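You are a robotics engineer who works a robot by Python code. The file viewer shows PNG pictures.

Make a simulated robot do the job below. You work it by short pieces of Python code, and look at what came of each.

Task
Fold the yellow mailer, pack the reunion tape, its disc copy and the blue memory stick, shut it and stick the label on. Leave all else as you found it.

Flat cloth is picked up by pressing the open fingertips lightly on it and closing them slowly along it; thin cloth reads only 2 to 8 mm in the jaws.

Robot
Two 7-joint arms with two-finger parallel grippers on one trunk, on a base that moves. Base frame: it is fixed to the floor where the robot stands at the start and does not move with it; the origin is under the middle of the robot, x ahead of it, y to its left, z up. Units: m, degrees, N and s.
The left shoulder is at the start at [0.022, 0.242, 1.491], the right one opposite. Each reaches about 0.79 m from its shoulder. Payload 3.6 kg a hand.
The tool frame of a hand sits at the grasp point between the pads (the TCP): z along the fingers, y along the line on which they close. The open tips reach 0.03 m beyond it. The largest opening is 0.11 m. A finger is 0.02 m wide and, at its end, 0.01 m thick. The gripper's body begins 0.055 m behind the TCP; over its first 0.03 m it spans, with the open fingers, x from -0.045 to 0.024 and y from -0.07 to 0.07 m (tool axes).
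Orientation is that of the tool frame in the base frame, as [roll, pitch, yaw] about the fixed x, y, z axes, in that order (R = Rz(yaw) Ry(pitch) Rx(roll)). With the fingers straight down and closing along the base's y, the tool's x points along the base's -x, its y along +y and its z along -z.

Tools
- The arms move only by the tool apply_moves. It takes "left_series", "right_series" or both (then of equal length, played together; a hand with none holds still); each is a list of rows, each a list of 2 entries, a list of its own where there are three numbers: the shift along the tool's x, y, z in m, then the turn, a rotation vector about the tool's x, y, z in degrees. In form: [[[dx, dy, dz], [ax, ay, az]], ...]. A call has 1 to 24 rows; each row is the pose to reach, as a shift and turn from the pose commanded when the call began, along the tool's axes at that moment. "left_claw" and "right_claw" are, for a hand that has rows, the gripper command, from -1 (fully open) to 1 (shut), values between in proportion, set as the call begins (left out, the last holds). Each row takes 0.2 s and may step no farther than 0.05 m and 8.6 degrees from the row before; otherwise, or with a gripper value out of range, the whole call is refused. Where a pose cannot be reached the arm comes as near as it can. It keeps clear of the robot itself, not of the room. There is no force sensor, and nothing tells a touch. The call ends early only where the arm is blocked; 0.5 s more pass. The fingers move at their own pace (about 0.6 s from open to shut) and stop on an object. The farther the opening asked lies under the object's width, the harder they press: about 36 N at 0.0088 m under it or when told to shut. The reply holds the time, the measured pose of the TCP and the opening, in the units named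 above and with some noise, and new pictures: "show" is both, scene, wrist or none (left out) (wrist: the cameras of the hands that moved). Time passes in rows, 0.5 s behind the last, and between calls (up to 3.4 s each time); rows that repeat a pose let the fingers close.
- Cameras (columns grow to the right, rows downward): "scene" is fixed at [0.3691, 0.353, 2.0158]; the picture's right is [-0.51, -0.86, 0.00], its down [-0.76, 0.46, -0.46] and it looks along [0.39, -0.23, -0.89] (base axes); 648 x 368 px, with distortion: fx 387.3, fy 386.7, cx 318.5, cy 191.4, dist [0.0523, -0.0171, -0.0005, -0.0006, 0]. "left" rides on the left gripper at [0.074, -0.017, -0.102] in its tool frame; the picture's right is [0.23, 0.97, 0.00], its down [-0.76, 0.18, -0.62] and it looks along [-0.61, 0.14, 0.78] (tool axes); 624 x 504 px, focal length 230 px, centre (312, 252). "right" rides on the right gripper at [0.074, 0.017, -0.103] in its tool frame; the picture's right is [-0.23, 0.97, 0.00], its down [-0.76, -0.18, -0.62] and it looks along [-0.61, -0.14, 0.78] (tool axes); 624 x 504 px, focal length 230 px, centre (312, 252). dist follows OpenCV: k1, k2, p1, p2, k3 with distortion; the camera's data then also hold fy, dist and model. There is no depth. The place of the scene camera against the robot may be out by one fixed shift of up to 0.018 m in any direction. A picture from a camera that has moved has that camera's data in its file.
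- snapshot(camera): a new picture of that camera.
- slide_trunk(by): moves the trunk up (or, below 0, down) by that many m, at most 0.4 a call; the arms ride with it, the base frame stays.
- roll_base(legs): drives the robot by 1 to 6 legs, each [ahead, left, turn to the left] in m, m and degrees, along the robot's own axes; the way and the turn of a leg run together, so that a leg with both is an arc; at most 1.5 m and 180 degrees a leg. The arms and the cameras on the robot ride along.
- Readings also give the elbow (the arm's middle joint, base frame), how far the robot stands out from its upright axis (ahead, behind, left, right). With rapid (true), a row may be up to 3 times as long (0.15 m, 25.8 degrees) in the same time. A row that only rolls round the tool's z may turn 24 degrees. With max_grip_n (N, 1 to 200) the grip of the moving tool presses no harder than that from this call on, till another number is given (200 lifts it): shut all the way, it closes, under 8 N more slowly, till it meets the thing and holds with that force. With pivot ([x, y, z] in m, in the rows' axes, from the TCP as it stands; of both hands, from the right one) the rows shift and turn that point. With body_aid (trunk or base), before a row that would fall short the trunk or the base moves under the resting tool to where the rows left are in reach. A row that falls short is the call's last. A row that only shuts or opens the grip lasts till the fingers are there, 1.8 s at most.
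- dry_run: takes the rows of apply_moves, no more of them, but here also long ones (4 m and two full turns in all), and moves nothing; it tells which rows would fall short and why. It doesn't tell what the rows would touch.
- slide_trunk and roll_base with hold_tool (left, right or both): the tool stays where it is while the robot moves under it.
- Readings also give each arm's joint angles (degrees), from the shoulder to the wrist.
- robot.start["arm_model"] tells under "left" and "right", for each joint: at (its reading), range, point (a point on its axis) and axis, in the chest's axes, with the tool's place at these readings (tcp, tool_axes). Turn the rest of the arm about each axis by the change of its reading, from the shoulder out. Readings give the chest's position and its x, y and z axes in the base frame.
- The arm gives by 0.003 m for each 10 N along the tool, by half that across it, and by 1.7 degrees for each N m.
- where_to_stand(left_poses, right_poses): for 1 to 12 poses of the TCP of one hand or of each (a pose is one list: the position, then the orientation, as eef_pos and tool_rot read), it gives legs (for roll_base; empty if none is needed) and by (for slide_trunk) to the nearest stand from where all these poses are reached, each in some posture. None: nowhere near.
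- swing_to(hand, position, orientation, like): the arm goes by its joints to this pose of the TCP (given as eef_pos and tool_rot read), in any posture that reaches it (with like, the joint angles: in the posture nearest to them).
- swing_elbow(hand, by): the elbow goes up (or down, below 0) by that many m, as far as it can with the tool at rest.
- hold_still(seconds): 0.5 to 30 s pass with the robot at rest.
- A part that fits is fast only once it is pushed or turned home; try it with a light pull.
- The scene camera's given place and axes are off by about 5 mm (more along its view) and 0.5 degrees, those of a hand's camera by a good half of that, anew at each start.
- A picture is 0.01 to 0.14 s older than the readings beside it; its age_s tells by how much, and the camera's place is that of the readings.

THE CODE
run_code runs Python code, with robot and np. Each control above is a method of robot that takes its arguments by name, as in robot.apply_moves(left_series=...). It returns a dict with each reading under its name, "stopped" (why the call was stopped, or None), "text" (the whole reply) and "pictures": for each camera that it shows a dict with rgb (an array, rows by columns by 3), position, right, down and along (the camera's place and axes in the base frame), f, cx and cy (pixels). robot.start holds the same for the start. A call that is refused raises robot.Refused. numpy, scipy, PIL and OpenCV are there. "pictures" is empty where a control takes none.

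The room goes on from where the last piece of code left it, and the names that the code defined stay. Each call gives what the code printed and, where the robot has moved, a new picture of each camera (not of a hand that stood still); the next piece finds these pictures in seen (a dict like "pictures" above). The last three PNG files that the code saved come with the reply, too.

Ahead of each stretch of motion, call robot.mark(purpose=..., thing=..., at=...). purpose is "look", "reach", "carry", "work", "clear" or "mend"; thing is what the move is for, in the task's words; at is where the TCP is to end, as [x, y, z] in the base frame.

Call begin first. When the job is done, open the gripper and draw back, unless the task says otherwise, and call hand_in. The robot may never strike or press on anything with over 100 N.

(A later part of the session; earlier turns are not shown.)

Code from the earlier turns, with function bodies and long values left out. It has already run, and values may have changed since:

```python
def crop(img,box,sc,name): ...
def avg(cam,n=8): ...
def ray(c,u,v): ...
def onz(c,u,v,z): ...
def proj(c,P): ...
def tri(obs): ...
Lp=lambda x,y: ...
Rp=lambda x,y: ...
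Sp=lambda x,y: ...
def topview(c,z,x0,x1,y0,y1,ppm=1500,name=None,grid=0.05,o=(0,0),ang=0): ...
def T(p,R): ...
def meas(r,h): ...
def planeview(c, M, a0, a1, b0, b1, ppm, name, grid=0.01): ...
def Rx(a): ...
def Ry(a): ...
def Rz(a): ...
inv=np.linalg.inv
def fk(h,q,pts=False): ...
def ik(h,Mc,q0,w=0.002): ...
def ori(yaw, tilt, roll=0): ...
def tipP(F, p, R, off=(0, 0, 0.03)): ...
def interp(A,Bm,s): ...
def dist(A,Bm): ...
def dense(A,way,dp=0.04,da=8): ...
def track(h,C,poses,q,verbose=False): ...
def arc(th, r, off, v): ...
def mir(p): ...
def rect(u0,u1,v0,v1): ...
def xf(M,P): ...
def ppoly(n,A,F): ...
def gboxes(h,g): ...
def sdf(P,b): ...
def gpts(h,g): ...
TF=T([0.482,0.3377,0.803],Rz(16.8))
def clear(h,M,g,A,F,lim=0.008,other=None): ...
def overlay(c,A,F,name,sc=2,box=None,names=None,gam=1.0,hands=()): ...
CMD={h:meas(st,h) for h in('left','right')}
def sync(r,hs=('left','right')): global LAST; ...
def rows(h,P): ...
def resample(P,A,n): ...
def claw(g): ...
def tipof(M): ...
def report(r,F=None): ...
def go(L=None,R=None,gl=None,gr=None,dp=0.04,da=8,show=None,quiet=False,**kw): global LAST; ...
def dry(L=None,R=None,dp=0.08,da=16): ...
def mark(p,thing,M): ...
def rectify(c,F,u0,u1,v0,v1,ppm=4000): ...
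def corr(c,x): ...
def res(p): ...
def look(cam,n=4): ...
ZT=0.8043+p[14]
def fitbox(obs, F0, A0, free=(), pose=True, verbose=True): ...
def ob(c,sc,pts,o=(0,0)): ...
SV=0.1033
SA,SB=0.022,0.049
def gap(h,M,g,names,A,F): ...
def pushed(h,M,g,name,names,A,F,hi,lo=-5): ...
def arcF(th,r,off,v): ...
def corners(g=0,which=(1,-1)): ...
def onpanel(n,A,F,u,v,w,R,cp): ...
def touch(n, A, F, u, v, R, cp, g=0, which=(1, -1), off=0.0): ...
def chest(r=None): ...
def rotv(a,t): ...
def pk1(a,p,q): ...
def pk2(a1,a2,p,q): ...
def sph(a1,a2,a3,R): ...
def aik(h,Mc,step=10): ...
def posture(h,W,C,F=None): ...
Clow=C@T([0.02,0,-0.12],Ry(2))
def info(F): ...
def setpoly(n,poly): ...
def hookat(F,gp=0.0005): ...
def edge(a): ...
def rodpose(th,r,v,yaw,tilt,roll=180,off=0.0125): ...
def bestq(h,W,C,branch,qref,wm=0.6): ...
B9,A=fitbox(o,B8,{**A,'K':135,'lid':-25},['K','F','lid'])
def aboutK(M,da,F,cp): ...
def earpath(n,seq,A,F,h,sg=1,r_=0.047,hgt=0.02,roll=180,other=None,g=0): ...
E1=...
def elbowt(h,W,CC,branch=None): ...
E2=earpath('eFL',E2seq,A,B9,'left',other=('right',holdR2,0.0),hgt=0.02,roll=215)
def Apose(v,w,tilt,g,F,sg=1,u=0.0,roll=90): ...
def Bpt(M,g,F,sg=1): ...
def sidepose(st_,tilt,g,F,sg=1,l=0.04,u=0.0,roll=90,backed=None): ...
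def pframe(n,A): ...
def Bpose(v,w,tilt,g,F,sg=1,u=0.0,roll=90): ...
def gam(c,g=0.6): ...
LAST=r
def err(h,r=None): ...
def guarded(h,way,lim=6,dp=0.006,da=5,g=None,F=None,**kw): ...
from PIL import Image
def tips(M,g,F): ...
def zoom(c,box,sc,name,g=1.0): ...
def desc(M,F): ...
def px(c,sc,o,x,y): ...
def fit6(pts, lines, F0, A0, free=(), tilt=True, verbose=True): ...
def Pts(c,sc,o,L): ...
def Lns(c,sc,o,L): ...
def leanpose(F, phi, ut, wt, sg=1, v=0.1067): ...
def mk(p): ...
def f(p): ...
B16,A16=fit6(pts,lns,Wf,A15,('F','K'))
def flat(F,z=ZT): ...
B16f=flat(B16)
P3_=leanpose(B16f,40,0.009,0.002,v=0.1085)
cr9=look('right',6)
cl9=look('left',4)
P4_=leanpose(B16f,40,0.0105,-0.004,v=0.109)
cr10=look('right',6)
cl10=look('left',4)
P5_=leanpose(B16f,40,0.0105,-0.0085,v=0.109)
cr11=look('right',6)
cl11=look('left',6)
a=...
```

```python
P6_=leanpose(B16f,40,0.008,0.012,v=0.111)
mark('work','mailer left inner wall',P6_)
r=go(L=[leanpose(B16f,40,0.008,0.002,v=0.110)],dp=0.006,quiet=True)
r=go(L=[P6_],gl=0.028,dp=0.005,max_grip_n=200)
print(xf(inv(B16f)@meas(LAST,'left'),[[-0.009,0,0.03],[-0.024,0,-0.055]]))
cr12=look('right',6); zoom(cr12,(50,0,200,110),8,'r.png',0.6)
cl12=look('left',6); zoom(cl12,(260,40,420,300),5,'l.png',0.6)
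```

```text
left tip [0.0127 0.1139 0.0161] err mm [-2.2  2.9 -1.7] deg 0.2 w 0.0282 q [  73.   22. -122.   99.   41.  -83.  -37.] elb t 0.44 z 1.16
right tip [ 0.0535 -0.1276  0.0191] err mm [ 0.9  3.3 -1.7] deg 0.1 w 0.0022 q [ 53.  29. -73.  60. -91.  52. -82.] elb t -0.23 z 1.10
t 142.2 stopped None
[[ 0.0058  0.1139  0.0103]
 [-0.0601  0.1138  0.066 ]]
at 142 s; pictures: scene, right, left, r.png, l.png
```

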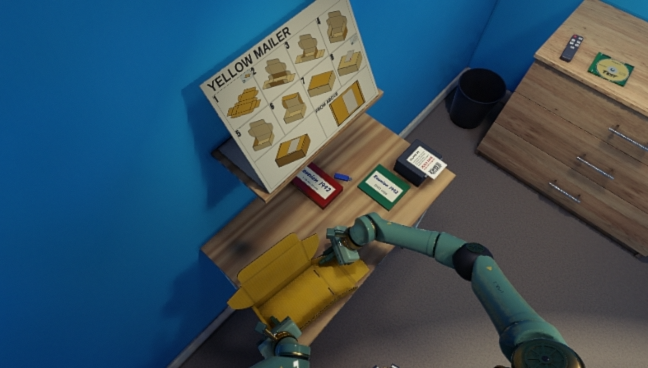

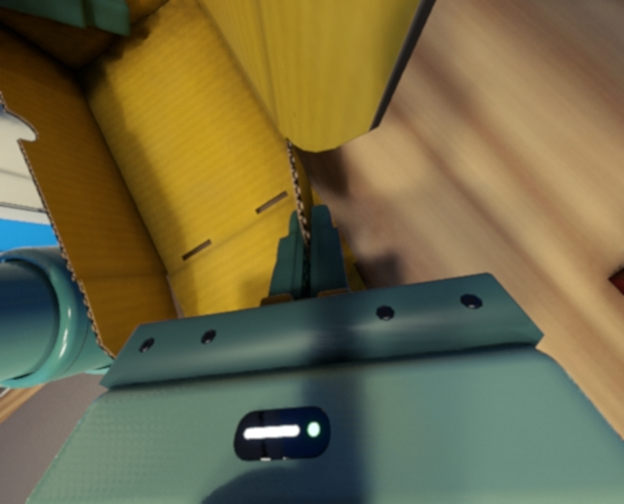

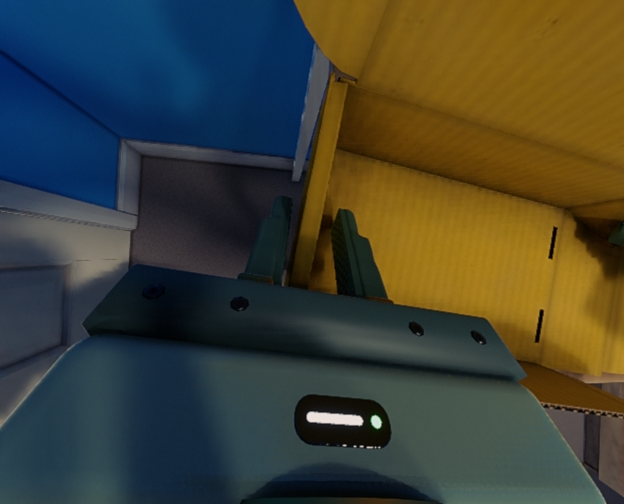

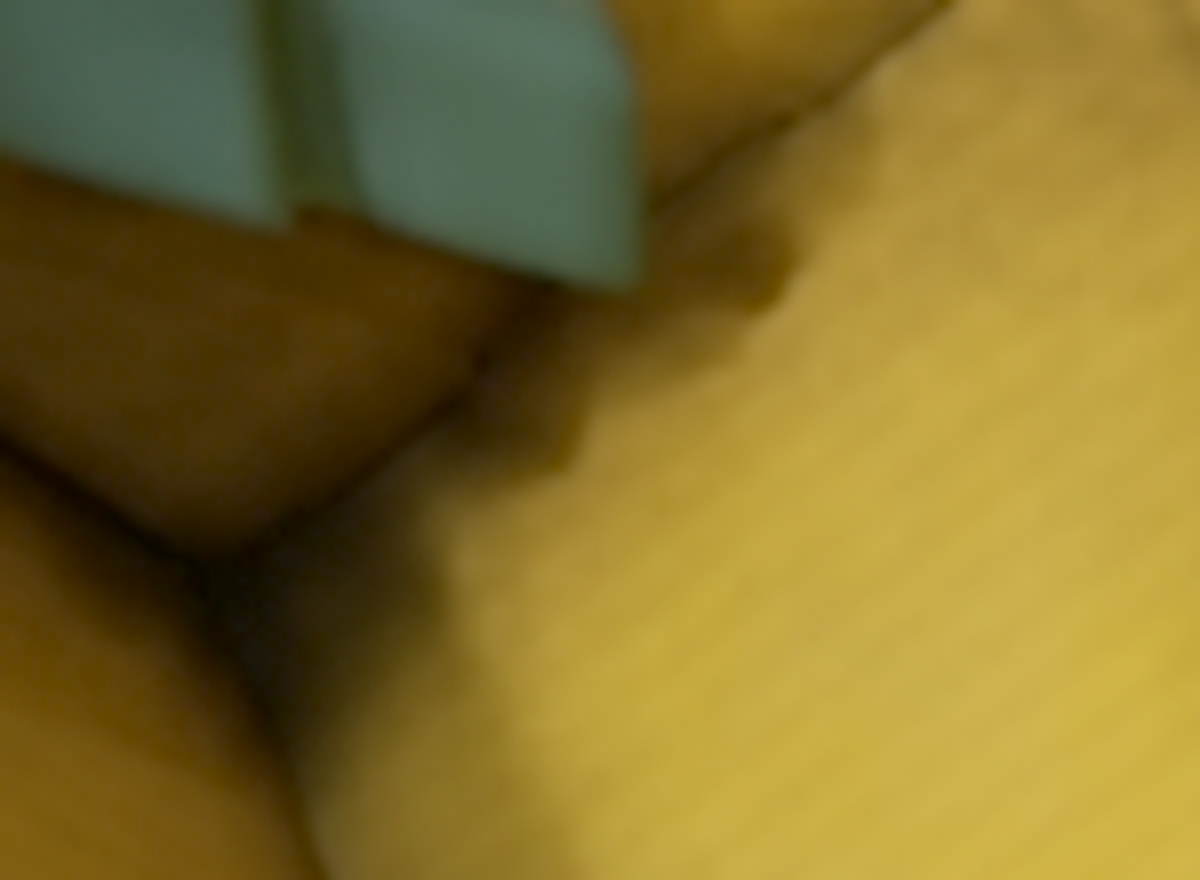

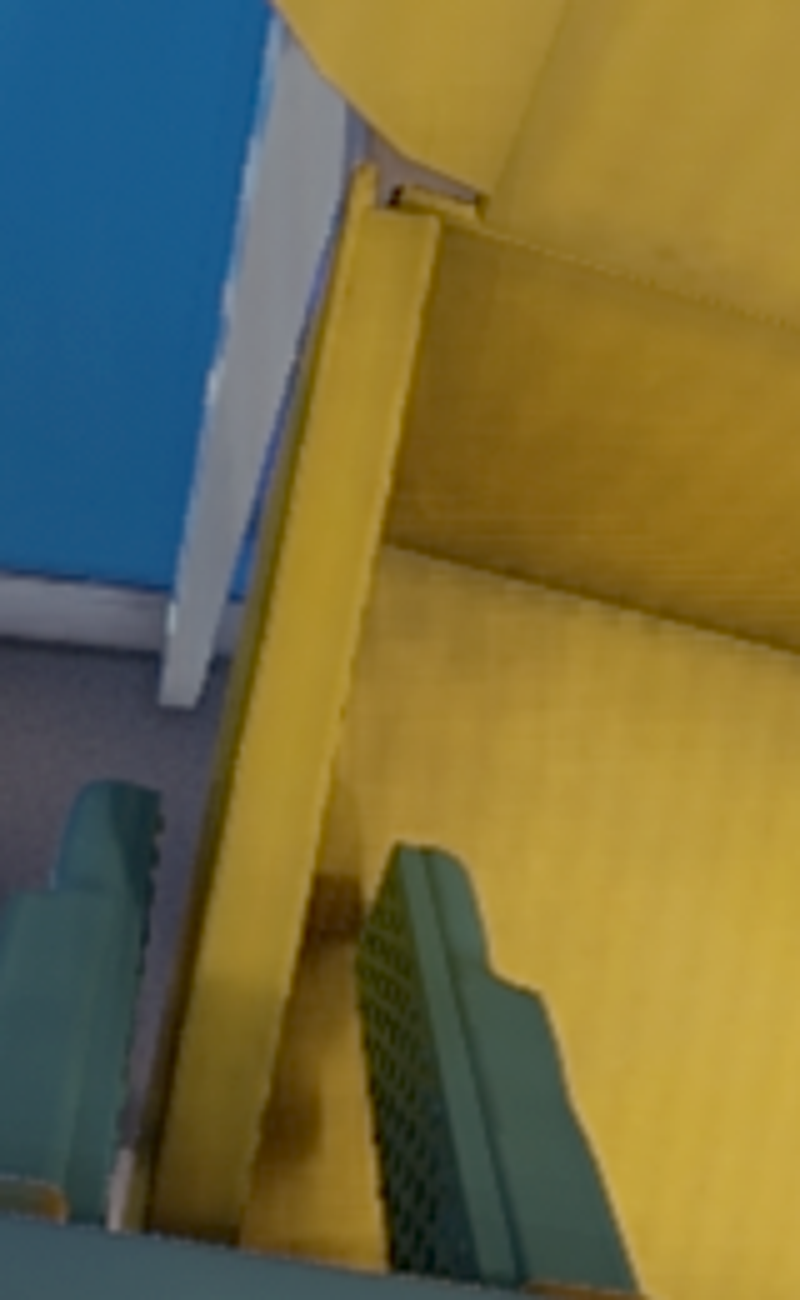

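```python
A=dict(A16);A.update(oL=88,sL=90,iL=92,F=88,K=88.5,lid=-12,eKR=45,eFR=-8,oR=0,sR=0,iR=0)
def mirM(M,F0,F1):
    S=np.diag([1,-1,1,1.]);X=S@inv(F0)@M@S
    return F1@X
def boxat(x,y,yaw): return T(xf(TF,[x,y,0])[0]*[1,1,0]+[0,0,ZT],Rz(yaw))
BT=boxat(0.108,-0.135,-8);print(BT[:3,3])
C=chest()
print('ears')
for M in E1+E2:
    X=mirM(M,B9,BT);print(desc(X,BT),posture('right',X,C))
print('side')
for st_,tl,g in [((0,0,0),88,0),((30,3,3),80,0.02),((60,8,8),72,0.04),((85,15,15),62,0.058),((90,35,35),45,0.058),((90,60,55),20,0.046)]:
    X=sidepose(st_,tl,g,BT,sg=-1,l=0.04,u=-0.03,roll=-90)[0];print(st_,desc(X,BT),posture('right',X,C))
for phi in (0,20,40):
    X=leanpose(BT,phi,0.0+phi*0.0007,0.012,sg=-1);print(phi,desc(X,BT),posture('right',X,C))
X=leanpose(BT,40,0.025,0.018);print('left',posture('left',X,C))
```

```text
[0.6244 0.2397 0.8043]
ears
tip [ 0.09  -0.153  0.016] tilt 62 head 92 xaxis [-0.02  0.47  0.88] d 0.61
tip [ 0.065 -0.154  0.021] tilt 58 head 90 xaxis [0.   0.53 0.85] d 0.58 | + elb z 1.03-1.17 best mg 44 [51, 35, -75, 46, -57, 66, -127] | - elb z 1.03-1.17 best mg 44 [36, 22, -21, 46, 117, -88, 106]
tip [ 0.047 -0.148  0.025] tilt 54 head 88 xaxis [0.02 0.59 0.81] d 0.54 | + elb z 1.01-1.20 best mg 60 [48, 41, -74, 62, -63, 55, -112] | - elb z 1.01-1.20 best mg 50 [30, 28, -28, 62, 114, -78, 114]
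tip [ 0.033 -0.133  0.028] tilt 50 head 84 xaxis [0.07 0.64 0.77] d 0.51 | + elb z 0.99-1.21 best mg 67 [46, 44, -73, 74, -74, 44, -91] | - elb z 0.99-1.21 best mg 50 [33, 38, -48, 74, 114, -58, 121]
tip [ 0.026 -0.115  0.029] tilt 46 head 80 xaxis [0.12 0.68 0.72] d 0.49 | + elb z 0.99-1.22 best mg 63 [46, 43, -72, 81, -91, 40, -69] | - elb z 0.99-1.23 best mg 46 [55, 45, -86, 81, 118, -32, 126]
tip [ 0.026 -0.096  0.029] tilt 42 head 76 xaxis [0.18 0.72 0.67] d 0.48 | + elb z 0.99-1.24 best mg 59 [55, 42, -86, 85, -99, 32, -46] | - elb z 0.99-1.24 best mg 32 [72, 40, -113, 85, 113, -16, 140]
tip [ 0.031 -0.084  0.028] tilt 39 head 73 xaxis [0.23 0.74 0.63] d 0.48 | + elb z 0.99-1.24 best mg 52 [56, 40, -86, 85, -112, 35, -33] | - elb z 0.99-1.24 best mg 23 [18, 4, -6, 85, 66, -93, 149]
tip [ 0.038 -0.073  0.026] tilt 38 head 70 xaxis [0.27 0.74 0.62] d 0.49 | + elb z 1.00-1.24 best mg 49 [64, 37, -98, 84, -112, 29, -19] | - elb z 0.99-1.24 best mg 20 [19, 2, -7, 84, 61, -90, 152]
tip [-0.101 -0.147  0.014] tilt 38 head 62 xaxis [-0.2   0.84  0.5 ] d 0.37 | + elb z 1.00-1.20 best mg 8 [6, 47, -43, 115, -156, 51, -54] | - elb z 0.98-1.20 best mg 29 [-6, 33, -24, 115, 57, -64, 139]
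tip [-0.075 -0.154  0.017] tilt 40 head 64 xaxis [-0.24  0.82  0.53] d 0.39 | + elb z 0.99-1.21 best mg 19 [18, 53, -54, 110, -145, 41, -52] | - elb z 0.97-1.21 best mg 34 [2, 41, -31, 110, 63, -56, 136]
tip [-0.054 -0.152  0.019] tilt 42 head 68 xaxis [-0.3   0.78  0.55] d 0.41 | + elb z 0.98-1.23 best mg 33 [32, 55, -70, 105, -131, 31, -55] | - elb z 0.97-1.23 best mg 39 [12, 46, -41, 105, 71, -47, 129]
tip [-0.037 -0.142  0.021] tilt 42 head 74 xaxis [-0.38  0.74  0.55] d 0.43 | + elb z 0.98-1.23 best mg 45 [49, 54, -87, 99, -112, 26, -67] | - elb z 0.97-1.23 best mg 45 [49, 54, -87, 99, 81, -26, 126]
tip [-0.025 -0.124  0.022] tilt 42 head 82 xaxis [-0.48  0.68  0.55] d 0.46 | + elb z 0.98-1.21 best mg 51 [51, 49, -86, 93, -97, 32, -90] | - elb z 0.98-1.23 best mg 51 [51, 49, -86, 93, 100, -32, 107]
tip [-0.022 -0.103  0.023] tilt 40 head 88 xaxis [-0.55  0.65  0.53] d 0.47 | + elb z 0.99-1.22 best mg 55 [54, 45, -86, 89, -97, 39, -96] | - elb z 0.98-1.20 best mg 55 [54, 45, -86, 89, 103, -39, 104]
tip [-0.026 -0.086  0.022] tilt 37 head 93 xaxis [-0.61  0.62  0.49] d 0.47 | + elb z 0.99-1.24 best mg 57 [55, 41, -86, 87, -101, 45, -97] | - elb z 0.98-1.22 best mg 57 [55, 41, -86, 87, 102, -45, 106]
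tip [-0.033 -0.075  0.021] tilt 34 head 96 xaxis [-0.64  0.62  0.46] d 0.47 | + elb z 0.99-1.24 best mg 57 [56, 39, -86, 87, -107, 50, -96] | - elb z 0.99-1.22 best mg 57 [56, 39, -86, 87, 99, -50, 111]
side
(0, 0, 0) tip [-0.03  -0.221 -0.011] tilt 88 head 90 xaxis [ 1. -0. -0.] d 0.62
(30, 3, 3) tip [-0.03  -0.21   0.041] tilt 80 head 90 xaxis [ 1. -0. -0.] d 0.56 | + elb z 0.99-1.15 best mg 54 [41, 47, -83, 56, -27, 80, -70] | - elb z 0.99-1.15 best mg 25 [54, 46, -110, 56, -139, -82, 146]
(60, 8, 8) tip [-0.03  -0.165  0.079] tilt 72 head 90 xaxis [ 1. -0. -0.] d 0.50 | + elb z 0.98-1.21 best mg 65 [37, 53, -69, 79, -40, 57, -42] | - elb z 0.98-1.21 best mg 29 [13, 6, 20, 79, 118, -125, -140]
(85, 15, 15) tip [-0.03  -0.112  0.081] tilt 62 head 90 xaxis [ 1. -0. -0.] d 0.47 | + elb z 0.98-1.23 best mg 55 [52, 52, -86, 89, -44, 37, -21] | - elb z 0.98-1.23 best mg 34 [11, 12, 1, 89, 105, -103, -138]
(90, 35, 35) tip [-0.03  -0.088  0.062] tilt 45 head 90 xaxis [ 1. -0. -0.] d 0.45 | + elb z 0.99-1.24 best mg 50 [55, 47, -85, 94, -91, 39, 26] | - elb z 0.98-1.22 best mg 47 [19, 27, -26, 94, 92, -84, -125]
(90, 60, 55) tip [-0.03  -0.088  0.041] tilt 20 head 90 xaxis [ 1. -0. -0.] d 0.45 | + elb z 0.99-1.27 best mg 41 [68, 37, -96, 95, -123, 60, 53] | - elb z 0.99-1.27 best mg 49 [68, 37, -96, 95, 89, -60, -94]
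0 tip [-0.    -0.107  0.012] tilt 0 head 0 xaxis [1. 0. 0.] d 0.50 | + elb z 1.01-1.26 best mg 38 [74, 24, -106, 79, -126, 75, 51] | - elb z 1.01-1.26 best mg 48 [61, 25, -85, 79, 88, -90, -87]
20 tip [ 0.022 -0.107  0.015] tilt 20 head -0 xaxis [0.94 0.   0.34] d 0.47 | + elb z 0.99-1.26 best mg 22 [18, -1, -21, 90, 141, 104, -1] | - elb z 0.99-1.26 best mg 51 [56, 28, -85, 90, 61, -87, -75]
40 tip [ 0.035 -0.107  0.018] tilt 40 head -0 xaxis [0.77 0.   0.64] d 0.45 | + elb z 0.97-1.08 best mg 25 [12, 6, -31, 95, 139, 81, 22] | - elb z 0.97-1.23 best mg 49 [49, 28, -87, 95, 32, -87, -62]
left d 0.48 | + elb z 0.98-1.01 best mg 13 [14, -6, -20, 87, 151, 69, -7] | - elb z 0.98-1.22 best mg 47 [56, 24, -92, 87, 32, -67, -85]
at 142 s; pictures: none, as the robot has not moved
```

```python
def dp_path(h,poses,C,step=6,maxj=32,q0=None):
    S=[aik(h,inv(C)@P,step)[0] for P in poses]
    if any(len(s)==0 for s in S): return None,[i for i,s in enumerate(S) if not s]
    Q=[np.array([x[0] for x in s]) for s in S];MG=[np.array([x[1] for x in s]) for s in S]
    pen=lambda m:(np.clip(25-m,0,None)**2)*0.5
    cost=pen(MG[0])+(0 if q0 is None else ((Q[0]-q0)**2).sum(1)*0.1);bk=[]
    for i in range(1,len(poses)):
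        D=np.abs(Q[i][:,None]-Q[i-1][None]);c=(D**2).sum(2)*0.1+np.where(D.max(2)>maxj,1e6,0)+cost[None]
        bk.append(c.argmin(1));cost=c.min(1)+pen(MG[i])
    k=cost.argmin();tot=cost[k];idx=[k]
    for b in bk[::-1]: idx.append(b[idx[-1]])
    idx=idx[::-1];return [(Q[i][k],MG[i][k],xf(C,S[i][k][2])[0]) for i,k in enumerate(idx)],tot
def sideway(F,u=-0.03,t0=80):
    W=[sidepose(st_,tl,g,F,sg=-1,l=0.04,u=u,roll=-90)[0] for st_,tl,g in [((0,0,0),t0,0),((30,3,3),t0-4,0.02),((60,8,8),70,0.04),((85,15,15),62,0.058),((90,35,35),45,0.058),((90,60,55),20,0.046)]]
    W+=[leanpose(F,0,u,0.026,sg=-1,v=0.103),leanpose(F,20,0,0.018,sg=-1),leanpose(F,40,0.03,0.01,sg=-1)]
    return [W[0]]+dense(W[0],W[1:],0.03,6)
for dz in (0,-0.08):
    Cz=T([0.01 if dz else 0,0,dz])@chest()
    P=sideway(BT)
    res,tot=dp_path('right',P,Cz)
    print('dz',dz,tot)
    if res:
        for M,(q,m,e) in list(zip(P,res))[::2]: print('  ',desc(M,BT)[:48],q.round().astype(int),round(m),e.round(2))
```

```text
Traceback (most recent call last):
  File "code110", line 18, in <module>
    Cz=T([0.01 if dz else 0,0,dz])@chest()
       ~^^^^^^^^^^^^^^^^^^^^^^^^^^
TypeError: T() missing 1 required positional argument: 'R'
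at 142 s; pictures: none, as the robot has not moved
```

```python
I3=np.eye(3)
for dz in (0,-0.08):
    Cz=T([0.01 if dz else 0,0,dz],I3)@chest()
    P=sideway(BT)
    res,tot=dp_path('right',P,Cz)
    print('dz',dz,tot)
    if res:
        for M,(q,m,e) in list(zip(P,res))[::2]: print('  ',desc(M,BT)[:48],q.round().astype(int),round(m),e.round(2))
print(Clow,chest())
```

```text
dz 0 3123.7246703972114
   tip [-0.03  -0.221 -0.011] tilt 80 head 90 xaxis [  38    9   79   24  142  139 -102] 22 [ 0.37 -0.07  1.04]
   tip [-0.03  -0.211  0.041] tilt 76 head 90 xaxis [ 25   0  48  61 163 156 -91] 1 [ 0.32 -0.01  1.  ]
   tip [-0.03  -0.181  0.067] tilt 72 head 90 xaxis [ 23  -7  46  75 157 160 -87] 4 [0.31 0.03 1.  ]
   tip [-0.03  -0.139  0.08 ] tilt 66 head 90 xaxis [ 23 -14  42  85 153 157 -80] 7 [0.31 0.07 1.  ]
   tip [-0.03  -0.103  0.074] tilt 56 head 90 xaxis [ 21 -18  33  91 155 144 -65] 5 [0.3  0.09 1.  ]
   tip [-0.03  -0.088  0.062] tilt 45 head 90 xaxis [ 17 -16  20  94 158 133 -49] 6 [0.28 0.09 0.99]
   tip [-0.03  -0.088  0.053] tilt 35 head 90 xaxis [ 17 -15  13  96 151 131 -43] 8 [0.28 0.08 0.99]
   tip [-0.03  -0.088  0.045] tilt 25 head 90 xaxis [ 17 -10   2  95 148 129 -32] 13 [0.29 0.06 0.99]
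   tip [-0.03  -0.091  0.037] tilt 15 head 90 xaxis [ 19  -5  -9  94 145 130 -24] 18 [0.3  0.04 0.99]
   tip [-0.03  -0.099  0.03 ] tilt 5 head 90 xaxis  [ 22   0 -19  90 142 132 -17] 22 [0.32 0.02 1.  ]
   tip [-0.02  -0.104  0.024] tilt 5 head -0 xaxis  [ 23   2 -25  90 142 128 -10] 22 [0.32 0.01 1.  ]
   tip [-0.001 -0.106  0.022] tilt 15 head 0 xaxis  [ 20   3 -26  93 143 114  -2] 21 [0.3  0.01 0.99]
   tip [ 0.016 -0.107  0.019] tilt 25 head 0 xaxis  [ 16   3 -27  95 142 101   6] 22 [0.28 0.01 0.98]
   tip [ 0.03  -0.107  0.017] tilt 35 head -0 xaxis [ 13   4 -28  95 140  87  15] 24 [0.26 0.   0.98]
dz -0.08 213.80546504578848
   tip [-0.03  -0.221 -0.011] tilt 80 head 90 xaxis [  13   15   19   66  134 -127 -148] 24 [ 0.28 -0.08  0.91]
   tip [-0.03  -0.211  0.041] tilt 76 head 90 xaxis [   9   18   16   83  133 -121 -138] 31 [ 0.26 -0.09  0.91]
   tip [-0.03  -0.181  0.067] tilt 72 head 90 xaxis [   9   15   15   93  127 -120 -129] 37 [ 0.26 -0.08  0.91]
   tip [-0.03  -0.139  0.08 ] tilt 66 head 90 xaxis [  11   10   12  101  117 -121 -120] 33 [ 0.27 -0.05  0.9 ]
   tip [-0.03  -0.103  0.074] tilt 56 head 90 xaxis [  13    9    4  106  105 -119 -114] 32 [ 0.28 -0.04  0.9 ]
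   tip [-0.03  -0.088  0.062] tilt 45 head 90 xaxis [  17   13   -8  108   97 -117 -106] 36 [ 0.3  -0.06  0.91]
   tip [-0.03  -0.088  0.053] tilt 35 head 90 xaxis [  22   19  -18  108   93 -116  -97] 36 [ 0.32 -0.08  0.93]
   tip [-0.03  -0.088  0.045] tilt 25 head 90 xaxis [  29   23  -30  108   91 -118  -88] 36 [ 0.35 -0.1   0.95]
   tip [-0.03  -0.091  0.037] tilt 15 head 90 xaxis [  37   26  -43  105   92 -120  -78] 39 [ 0.38 -0.11  0.97]
   tip [-0.03  -0.099  0.03 ] tilt 5 head 90 xaxis  [  47   27  -56  102   95 -123  -69] 41 [ 0.41 -0.11  1.  ]
   tip [-0.02  -0.104  0.024] tilt 5 head -0 xaxis  [  51   28  -63  102   91 -122  -66] 42 [ 0.43 -0.11  1.01]
   tip [-0.001 -0.106  0.022] tilt 15 head 0 xaxis  [  48   28  -63  106   77 -118  -68] 38 [ 0.42 -0.11  1.01]
   tip [ 0.016 -0.107  0.019] tilt 25 head 0 xaxis  [  45   29  -64  108   62 -113  -70] 36 [ 0.4  -0.11  1.  ]
   tip [ 0.03  -0.107  0.017] tilt 35 head -0 xaxis [  42   29  -66  109   46 -108  -70] 35 [ 0.39 -0.11  0.98]
[[ 0.9945 -0.039   0.097   0.1705]
 [ 0.0389  0.9992  0.0036  0.2491]
 [-0.097   0.0003  0.9953  1.1832]
 [ 0.      0.      0.      1.    ]] [[ 0.9965 -0.0392  0.0742  0.164 ]
 [ 0.0391  0.9992  0.0028  0.2479]
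 [-0.0742  0.0001  0.9972  1.2847]
 [ 0.      0.      0.      1.    ]]
at 142 s; pictures: none, as the robot has not moved
```

```python
def table(h,M,C,zmin=1.08,step=15):
    sol,d=aik(h,inv(C)@M,step)
    out=[(xf(C,s[2])[0],s[0],s[1]) for s in sol]
    out=[o for o in out if o[0][2]>zmin]
    return d,sorted(out,key=lambda o:(np.sign(o[1][5]),o[1][0]))
C=chest()
for yaw in (-8,10,25):
    F_=boxat(0.108,-0.135,yaw)
    d,o=table('right',leanpose(F_,40,0.03,0.01,sg=-1),C,1.0)
    print('yaw',yaw,'lean40',[ (x[1].round().astype(int).tolist(),round(x[0][2],2)) for x in o if x[1][5]>0])
F_=boxat(0.108,-0.135,-16)
for st_,tl,g in [((30,3,3),70,0.02),((60,8,8),65,0.04),((85,15,15),55,0.058),((90,35,35),45,0.058),((90,50,45),32,0.05),((90,60,55),20,0.046)]:
    M=sidepose(st_,tl,g,F_,sg=-1,l=0.04,u=-0.03,roll=-90)[0]
    d,o=table('right',M,C,1.12)
    print(st_,tl,round(d,2))
    for x in o: print('     ',x[1].round().astype(int).tolist(),x[0].round(2),round(x[2]))
```

```text
yaw -8 lean40 [([31, 23, -61, 94, 151, 87, 48], np.float64(1.02)), ([42, 27, -77, 94, 157, 87, 59], np.float64(1.06))]
yaw 10 lean40 []
yaw 25 lean40 []
(30, 3, 3) 70 0.49
      [44, 60, -93, 82, -163, -48, 140] [ 0.32 -0.24  1.14] 1
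      [62, 57, -120, 82, -140, -51, 127] [ 0.35 -0.24  1.17] 24
      [68, -9, 131, 82, 18, -154, 166] [0.46 0.05 1.13] 6
      [74, 51, -141, 82, -119, -58, 117] [ 0.39 -0.22  1.19] 6
      [75, -2, 143, 82, -9, -136, 146] [0.48 0.01 1.16] 4
      [44, 60, -93, 82, -8, 48, -64] [ 0.32 -0.24  1.14] 54
      [62, 57, -120, 82, 13, 51, -80] [ 0.35 -0.24  1.17] 27
      [68, -9, 131, 82, 67, 154, -145] [0.46 0.05 1.13] 10
      [74, 51, -141, 82, 30, 58, -94] [ 0.39 -0.22  1.19] 6
      [75, -2, 143, 82, 68, 136, -137] [0.48 0.01 1.16] 4
(60, 8, 8) 65 0.44
      [73, 58, -124, 96, -145, -32, 125] [ 0.37 -0.24  1.2 ] 19
      [79, -18, 133, 96, 7, -144, 158] [0.48 0.1  1.18] 5
      [86, -10, 145, 96, -16, -126, 139] [0.49 0.06 1.22] 2
      [86, 51, -145, 96, -118, -41, 110] [ 0.41 -0.22  1.23] 2
      [31, 60, -66, 96, -44, 35, -23] [ 0.29 -0.25  1.13] 48
      [53, 62, -96, 96, -13, 30, -45] [ 0.33 -0.25  1.17] 48
      [73, 58, -124, 96, 19, 32, -71] [ 0.37 -0.24  1.2 ] 23
      [79, -18, 133, 96, 73, 144, -136] [0.48 0.1  1.18] 5
      [86, -10, 145, 96, 74, 126, -131] [0.49 0.06 1.22] 2
      [86, 51, -145, 96, 41, 41, -91] [ 0.41 -0.22  1.23] 2
(85, 15, 15) 55 0.42
      [38, 55, -69, 102, 109, -31, -140] [ 0.32 -0.23  1.12] 32
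      [58, 56, -95, 102, 125, -18, -156] [ 0.36 -0.23  1.16] 16
      [89, 46, -140, 102, -117, -18, 102] [ 0.43 -0.19  1.24] 7
      [38, 55, -69, 102, -87, 31, 24] [ 0.32 -0.23  1.12] 42
      [58, 56, -95, 102, -64, 18, 15] [ 0.36 -0.23  1.16] 42
      [76, 53, -120, 102, -3, 10, -33] [ 0.4  -0.22  1.2 ] 27
      [89, 46, -140, 102, 54, 18, -87] [ 0.43 -0.19  1.24] 7
(90, 35, 35) 45 0.43
      [59, 49, -93, 101, 88, -27, -112] [ 0.38 -0.2   1.15] 43
      [75, 46, -115, 101, 89, -14, -111] [ 0.42 -0.19  1.19] 32
      [59, 49, -93, 101, -106, 27, 54] [ 0.38 -0.2   1.15] 43
      [75, 46, -115, 101, -98, 14, 63] [ 0.42 -0.19  1.19] 32
(90, 50, 45) 32 0.43
      [61, 44, -91, 101, 79, -47, -91] [ 0.4  -0.18  1.15] 43
      [75, 41, -112, 101, 78, -34, -87] [ 0.44 -0.17  1.19] 35
      [88, 36, -129, 101, 74, -20, -79] [ 0.46 -0.15  1.23] 18
      [97, 28, -144, 101, 52, -8, -54] [ 0.48 -0.11  1.27] 3
      [61, 44, -91, 101, -125, 47, 65] [ 0.4  -0.18  1.15] 39
      [75, 41, -112, 101, -119, 34, 76] [ 0.44 -0.17  1.19] 35
      [88, 36, -129, 101, -116, 20, 90] [ 0.46 -0.15  1.23] 18
      [97, 28, -144, 101, -132, 8, 122] [ 0.48 -0.11  1.27] 3
(90, 60, 55) 20 0.43
      [62, 38, -90, 99, 81, -64, -80] [ 0.42 -0.15  1.14] 45
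      [75, 36, -109, 99, 82, -52, -78] [ 0.45 -0.14  1.19] 38
      [87, 31, -125, 99, 83, -38, -75] [ 0.47 -0.12  1.23] 22
      [96, 24, -140, 99, 83, -25, -72] [ 0.49 -0.09  1.27] 7
      [62, 38, -90, 99, -134, 64, 65] [ 0.42 -0.15  1.14] 30
      [75, 36, -109, 99, -125, 52, 75] [ 0.45 -0.14  1.19] 38
      [87, 31, -125, 99, -117, 38, 85] [ 0.47 -0.12  1.23] 22
      [96, 24, -140, 99, -110, 25, 95] [ 0.49 -0.09  1.27] 7
at 142 s; pictures: none, as the robot has not moved
```

```python
zoom(cr12,(0,0,320,360),3.5,'r.png',0.6)
zoom(cl12,(270,40,624,400),3.2,'l.png',0.6)
```

```text
at 142 s; pictures: r.png, l.png
```

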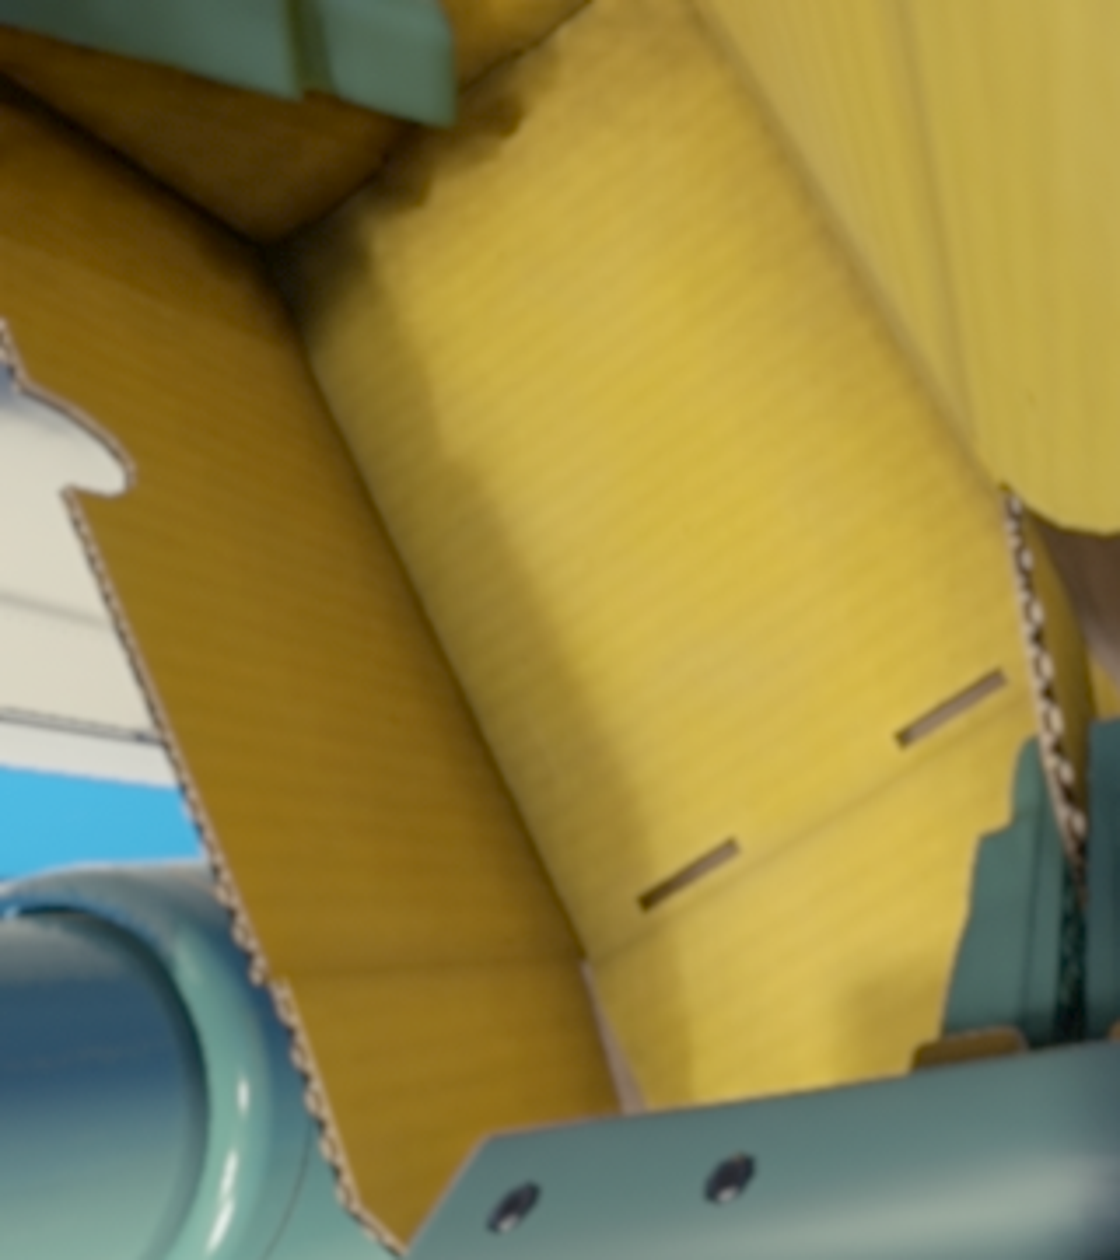

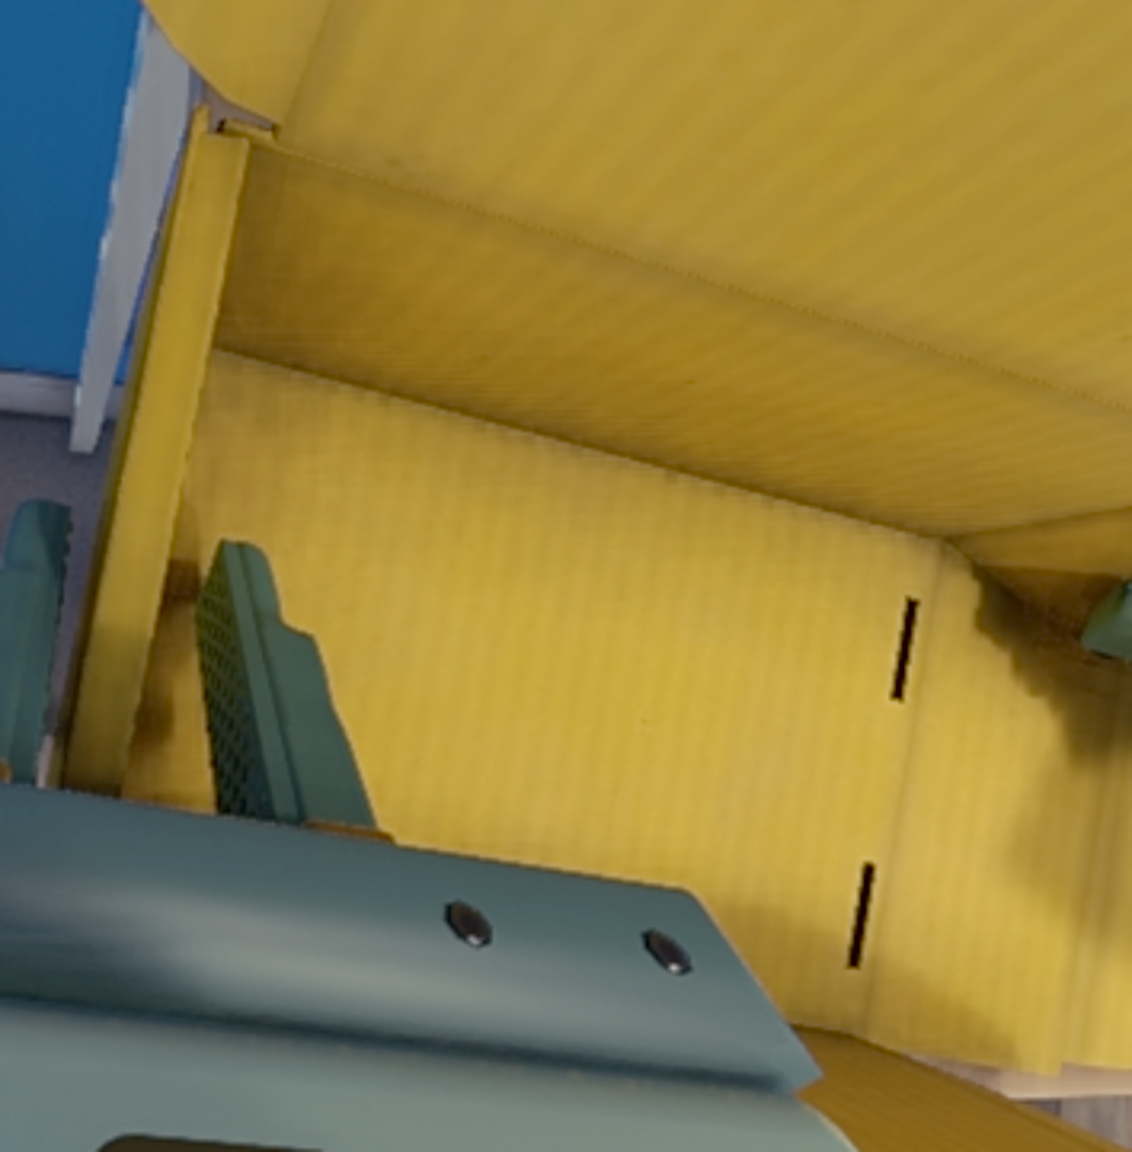

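```python
pts=Pts(cr12,3.5,(0,0),[(1002,676,'base',(SB,-SV,0)),(898,741,'base',(SA,-SV,0)),(736,845,'base',(-SA,-SV,0)),(642,906,'base',(-SB,-SV,0))])+Pts(cl12,3.2,(270,40),[(912,599,'base',(SB,-SV,0)),(898,699,'base',(SA,-SV,0)),(868,864,'base',(-SA,-SV,0)),(854,966,'base',(-SB,-SV,0))])
lns=Lns(cr12,3.5,(0,0),[(310,355,'Fc'),(584,955,'Fc'),(72,497,'Ft'),(265,970,'Ft'),(700,15,'Kc'),(970,460,'Kc')])+Lns(cl12,3.2,(270,40),[(218,349,'Kc'),(935,538,'Kc'),(285,153,'Kt'),(1125,410,'Kt')])
B17,A17=fit6(pts,lns,B16f,A,('F','K'))
info(B17);B17f=flat(B17);BOX=B17f
print(desc(meas(LAST,'left'),B17f))
# wall centre as the left camera sees it
for q in [(222,135),(95,790)]:
    d_=ray(cl12,*px(cl12,3.2,(270,40),*q));p=cl12['position']+d_*(ZT+0.064-cl12['position'][2])/d_[2]
    print(xf(inv(B17f),p),xf(inv(meas(LAST,'left')),p))
```

```text
shift mm [-0.6  7.7  0.3] yaw/rx/ry [-1.35 -0.46 -0.19] {'F': 86.7, 'K': 89.5} res [ 1.  -1.2  0.8 -0.7  0.6 -0.7  0.1 -0.6  0.7  1.1 -0.2  1.2  0.7  1.4 -0.3  1.7  0.7 -1.6  0.2 -0.1 -1.2 -0.7  0.7  1.1 -0.   0. ]
yaw 7.7 centre in table frame [ 0.1064 -0.0898  0.0015]
tip [0.011 0.106 0.016] tilt 40 head 1 xaxis [0.77 0.02 0.64]
[[0.0635 0.1073 0.064 ]] [[0.0712 0.0003 0.0269]]
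[[-0.0305  0.1067  0.064 ]] [[-0.0011 -0.0012 -0.0332]]
at 142 s; pictures: none, as the robot has not moved
```

```python
HL=leanpose(B17f,40,0.030,0.018,v=0.1045)
mark('reach','mailer left wall',HL)
r=go(L=[HL],gl=0.024,dp=0.012,quiet=True)
r=go(L=[HL,HL,HL],gl=0.0,max_grip_n=30)
GL=inv(B17f)@meas(r,'left')
print(desc(meas(r,'left'),B17f))
BT=boxat(0.113,-0.14,-16)
AT={**A,'eKR':50}
Rb1=CMD['right']@T([0,0,-0.05],I3)
E1R=earpath('eKR',[(50,88,56,0.012),(55,88,54,0),(78,84,50,0),(102,80,46,0),(122,76,42,0),(135,73,39,0),(146,70,38,0)],AT,BT,'right',sg=-1,other=('left',BT@GL,0.01))
hovR=tipP(BT,(0.075,-0.195,0.05),ori(88,56,180))
print(desc(Rb1,B17f),clear('right',Rb1,0.02,A,B17f),desc(hovR,B17f))
for s_ in np.linspace(0,1,6):
    Fb=interp(B17f,BT,s_);Mr_=interp(Rb1,hovR,min(1,s_*1.0))
    print(round(s_,1),desc(Mr_,Fb),clear('right',Mr_,0.0,AT,Fb,lim=0.015))
print(posture('right',hovR,chest()))
```

```text
left tip [0.0329 0.1063 0.0209] err mm [-4.   1.8 -2.9] deg 1.7 w 0.0094 q [  76.   23. -123.   97.   40.  -76.  -43.] elb t 0.45 z 1.18
right tip [ 0.0607 -0.1405  0.0198] err mm [ 4.3 -3.2 -1. ] deg 1.1 w 0.0024 q [ 53.  30. -72.  60. -91.  51. -81.] elb t -0.23 z 1.10
t 144.4 stopped None
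tip [0.033 0.106 0.021] tilt 40 head -2 xaxis [ 0.77 -0.02  0.64]
eKR 50 [ 0.0463 -0.1539  0.019 ] []
eKR 55 [ 0.0352 -0.142   0.0193] ['eKR/tip- -1']
eKR 78 [ 0.0236 -0.1251  0.0195] ['eKR/tip- -1']
eKR 102 [ 0.0201 -0.1039  0.0195] ['eKR/tip+ -2']
eKR 122 [ 0.0225 -0.09    0.0194] ['eKR/tip+ -1', 'wR/body 0']
eKR 135 [ 0.0265 -0.0811  0.0193] ['eFR/body 7', 'eKR/tip+ -1', 'wR/body -5']
eKR 146 [ 0.0316 -0.0741  0.0192] ['eFR/body 7', 'eKR/tip+ -1', 'wR/body -6']
tip [ 0.045 -0.169  0.058] tilt 42 head 70 xaxis [0.26 0.7  0.67] [] tip [ 0.005 -0.257  0.05 ] tilt 56 head 64 xaxis [0.24 0.5  0.83]
0.0 tip [ 0.045 -0.169  0.058] tilt 42 head 70 xaxis [0.26 0.7  0.67] []
0.2 tip [ 0.048 -0.173  0.056] tilt 45 head 73 xaxis [0.2  0.68 0.7 ] []
0.4 tip [ 0.053 -0.178  0.055] tilt 48 head 77 xaxis [0.15 0.66 0.74] []
0.6 tip [ 0.059 -0.184  0.053] tilt 50 head 81 xaxis [0.1  0.63 0.77] []
0.8 tip [ 0.066 -0.189  0.052] tilt 53 head 84 xaxis [0.06 0.6  0.8 ] []
1.0 tip [ 0.075 -0.195  0.05 ] tilt 56 head 88 xaxis [0.02 0.56 0.83] []
d 0.53 | + elb z 1.00-1.22 best mg 68 [32, 45, -44, 70, -81, 61, -104] | - elb z 1.00-1.22 best mg 51 [22, 31, -13, 70, 113, -83, 120]
at 144 s; pictures: scene, right, left
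```

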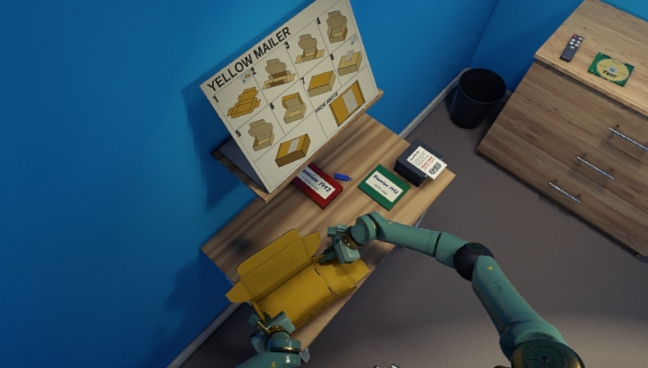

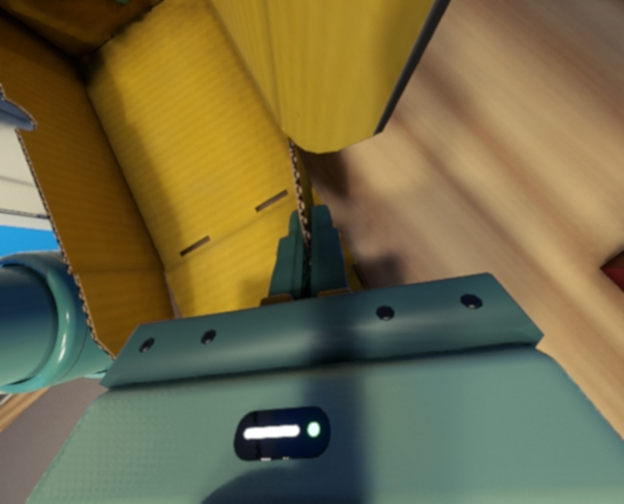

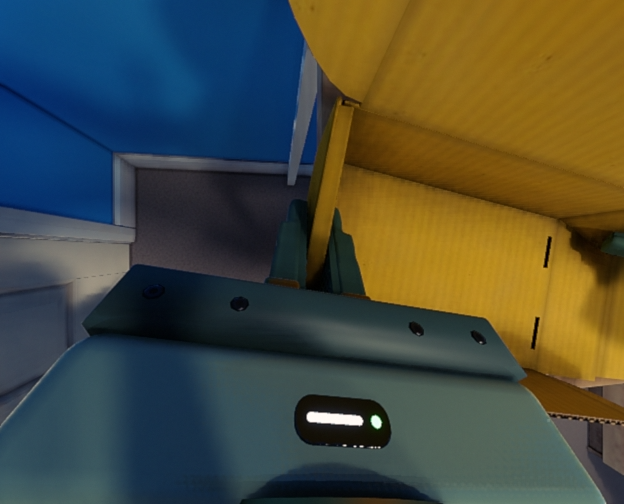

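```python
G=inv(B17f)@CMD['left']
mark('clear','mailer back right ear',Rb1)
r=go(R=[CMD['right']@T([0,0,-0.004],I3),Rb1],gr=0.02,dp=0.02,max_grip_n=200,quiet=True)
wl=[T([0,0,0.002],I3)@interp(B17f,BT,s_)@G for s_ in (0.1,0.27,0.46,0.65,0.82,0.94)]+[BT@G]
wr=[interp(Rb1,hovR,s_) for s_ in (0.14,0.32,0.52,0.7,0.86,0.96,1.0)]
mark('carry','yellow mailer',BT@G)
r=go(L=wl,R=wr,gr=0.0,dp=0.05,da=8.5)
BOX=BT
cl13=look('left',4);cr13=look('right',4);cs13=look('scene',4)
overlay(cl13,AT,BT,'l.png',sc=2,gam=0.7);overlay(cr13,AT,BT,'r.png',sc=2,gam=0.7);overlay(cs13,AT,BT,'s.png',sc=5,box=(220,210,420,368),gam=0.7)
```

```text
left tip [0.0907 0.0344 0.0209] err mm [ 0.4  2.1 -2.9] deg 0.6 w 0.0088 q [  79.   15. -125.   80.   35.  -46.  -71.] elb t 0.40 z 1.19
right tip [ 0.0064 -0.2574  0.048 ] err mm [ 1.7 -0.1 -2. ] deg 0.4 w 0.0002 q [  38.   48.  -57.   68.  -69.   56. -107.] elb t -0.29 z 1.11
t 147.8 stopped None
at 148 s; pictures: scene, right, left, l.png, r.png, s.png
```

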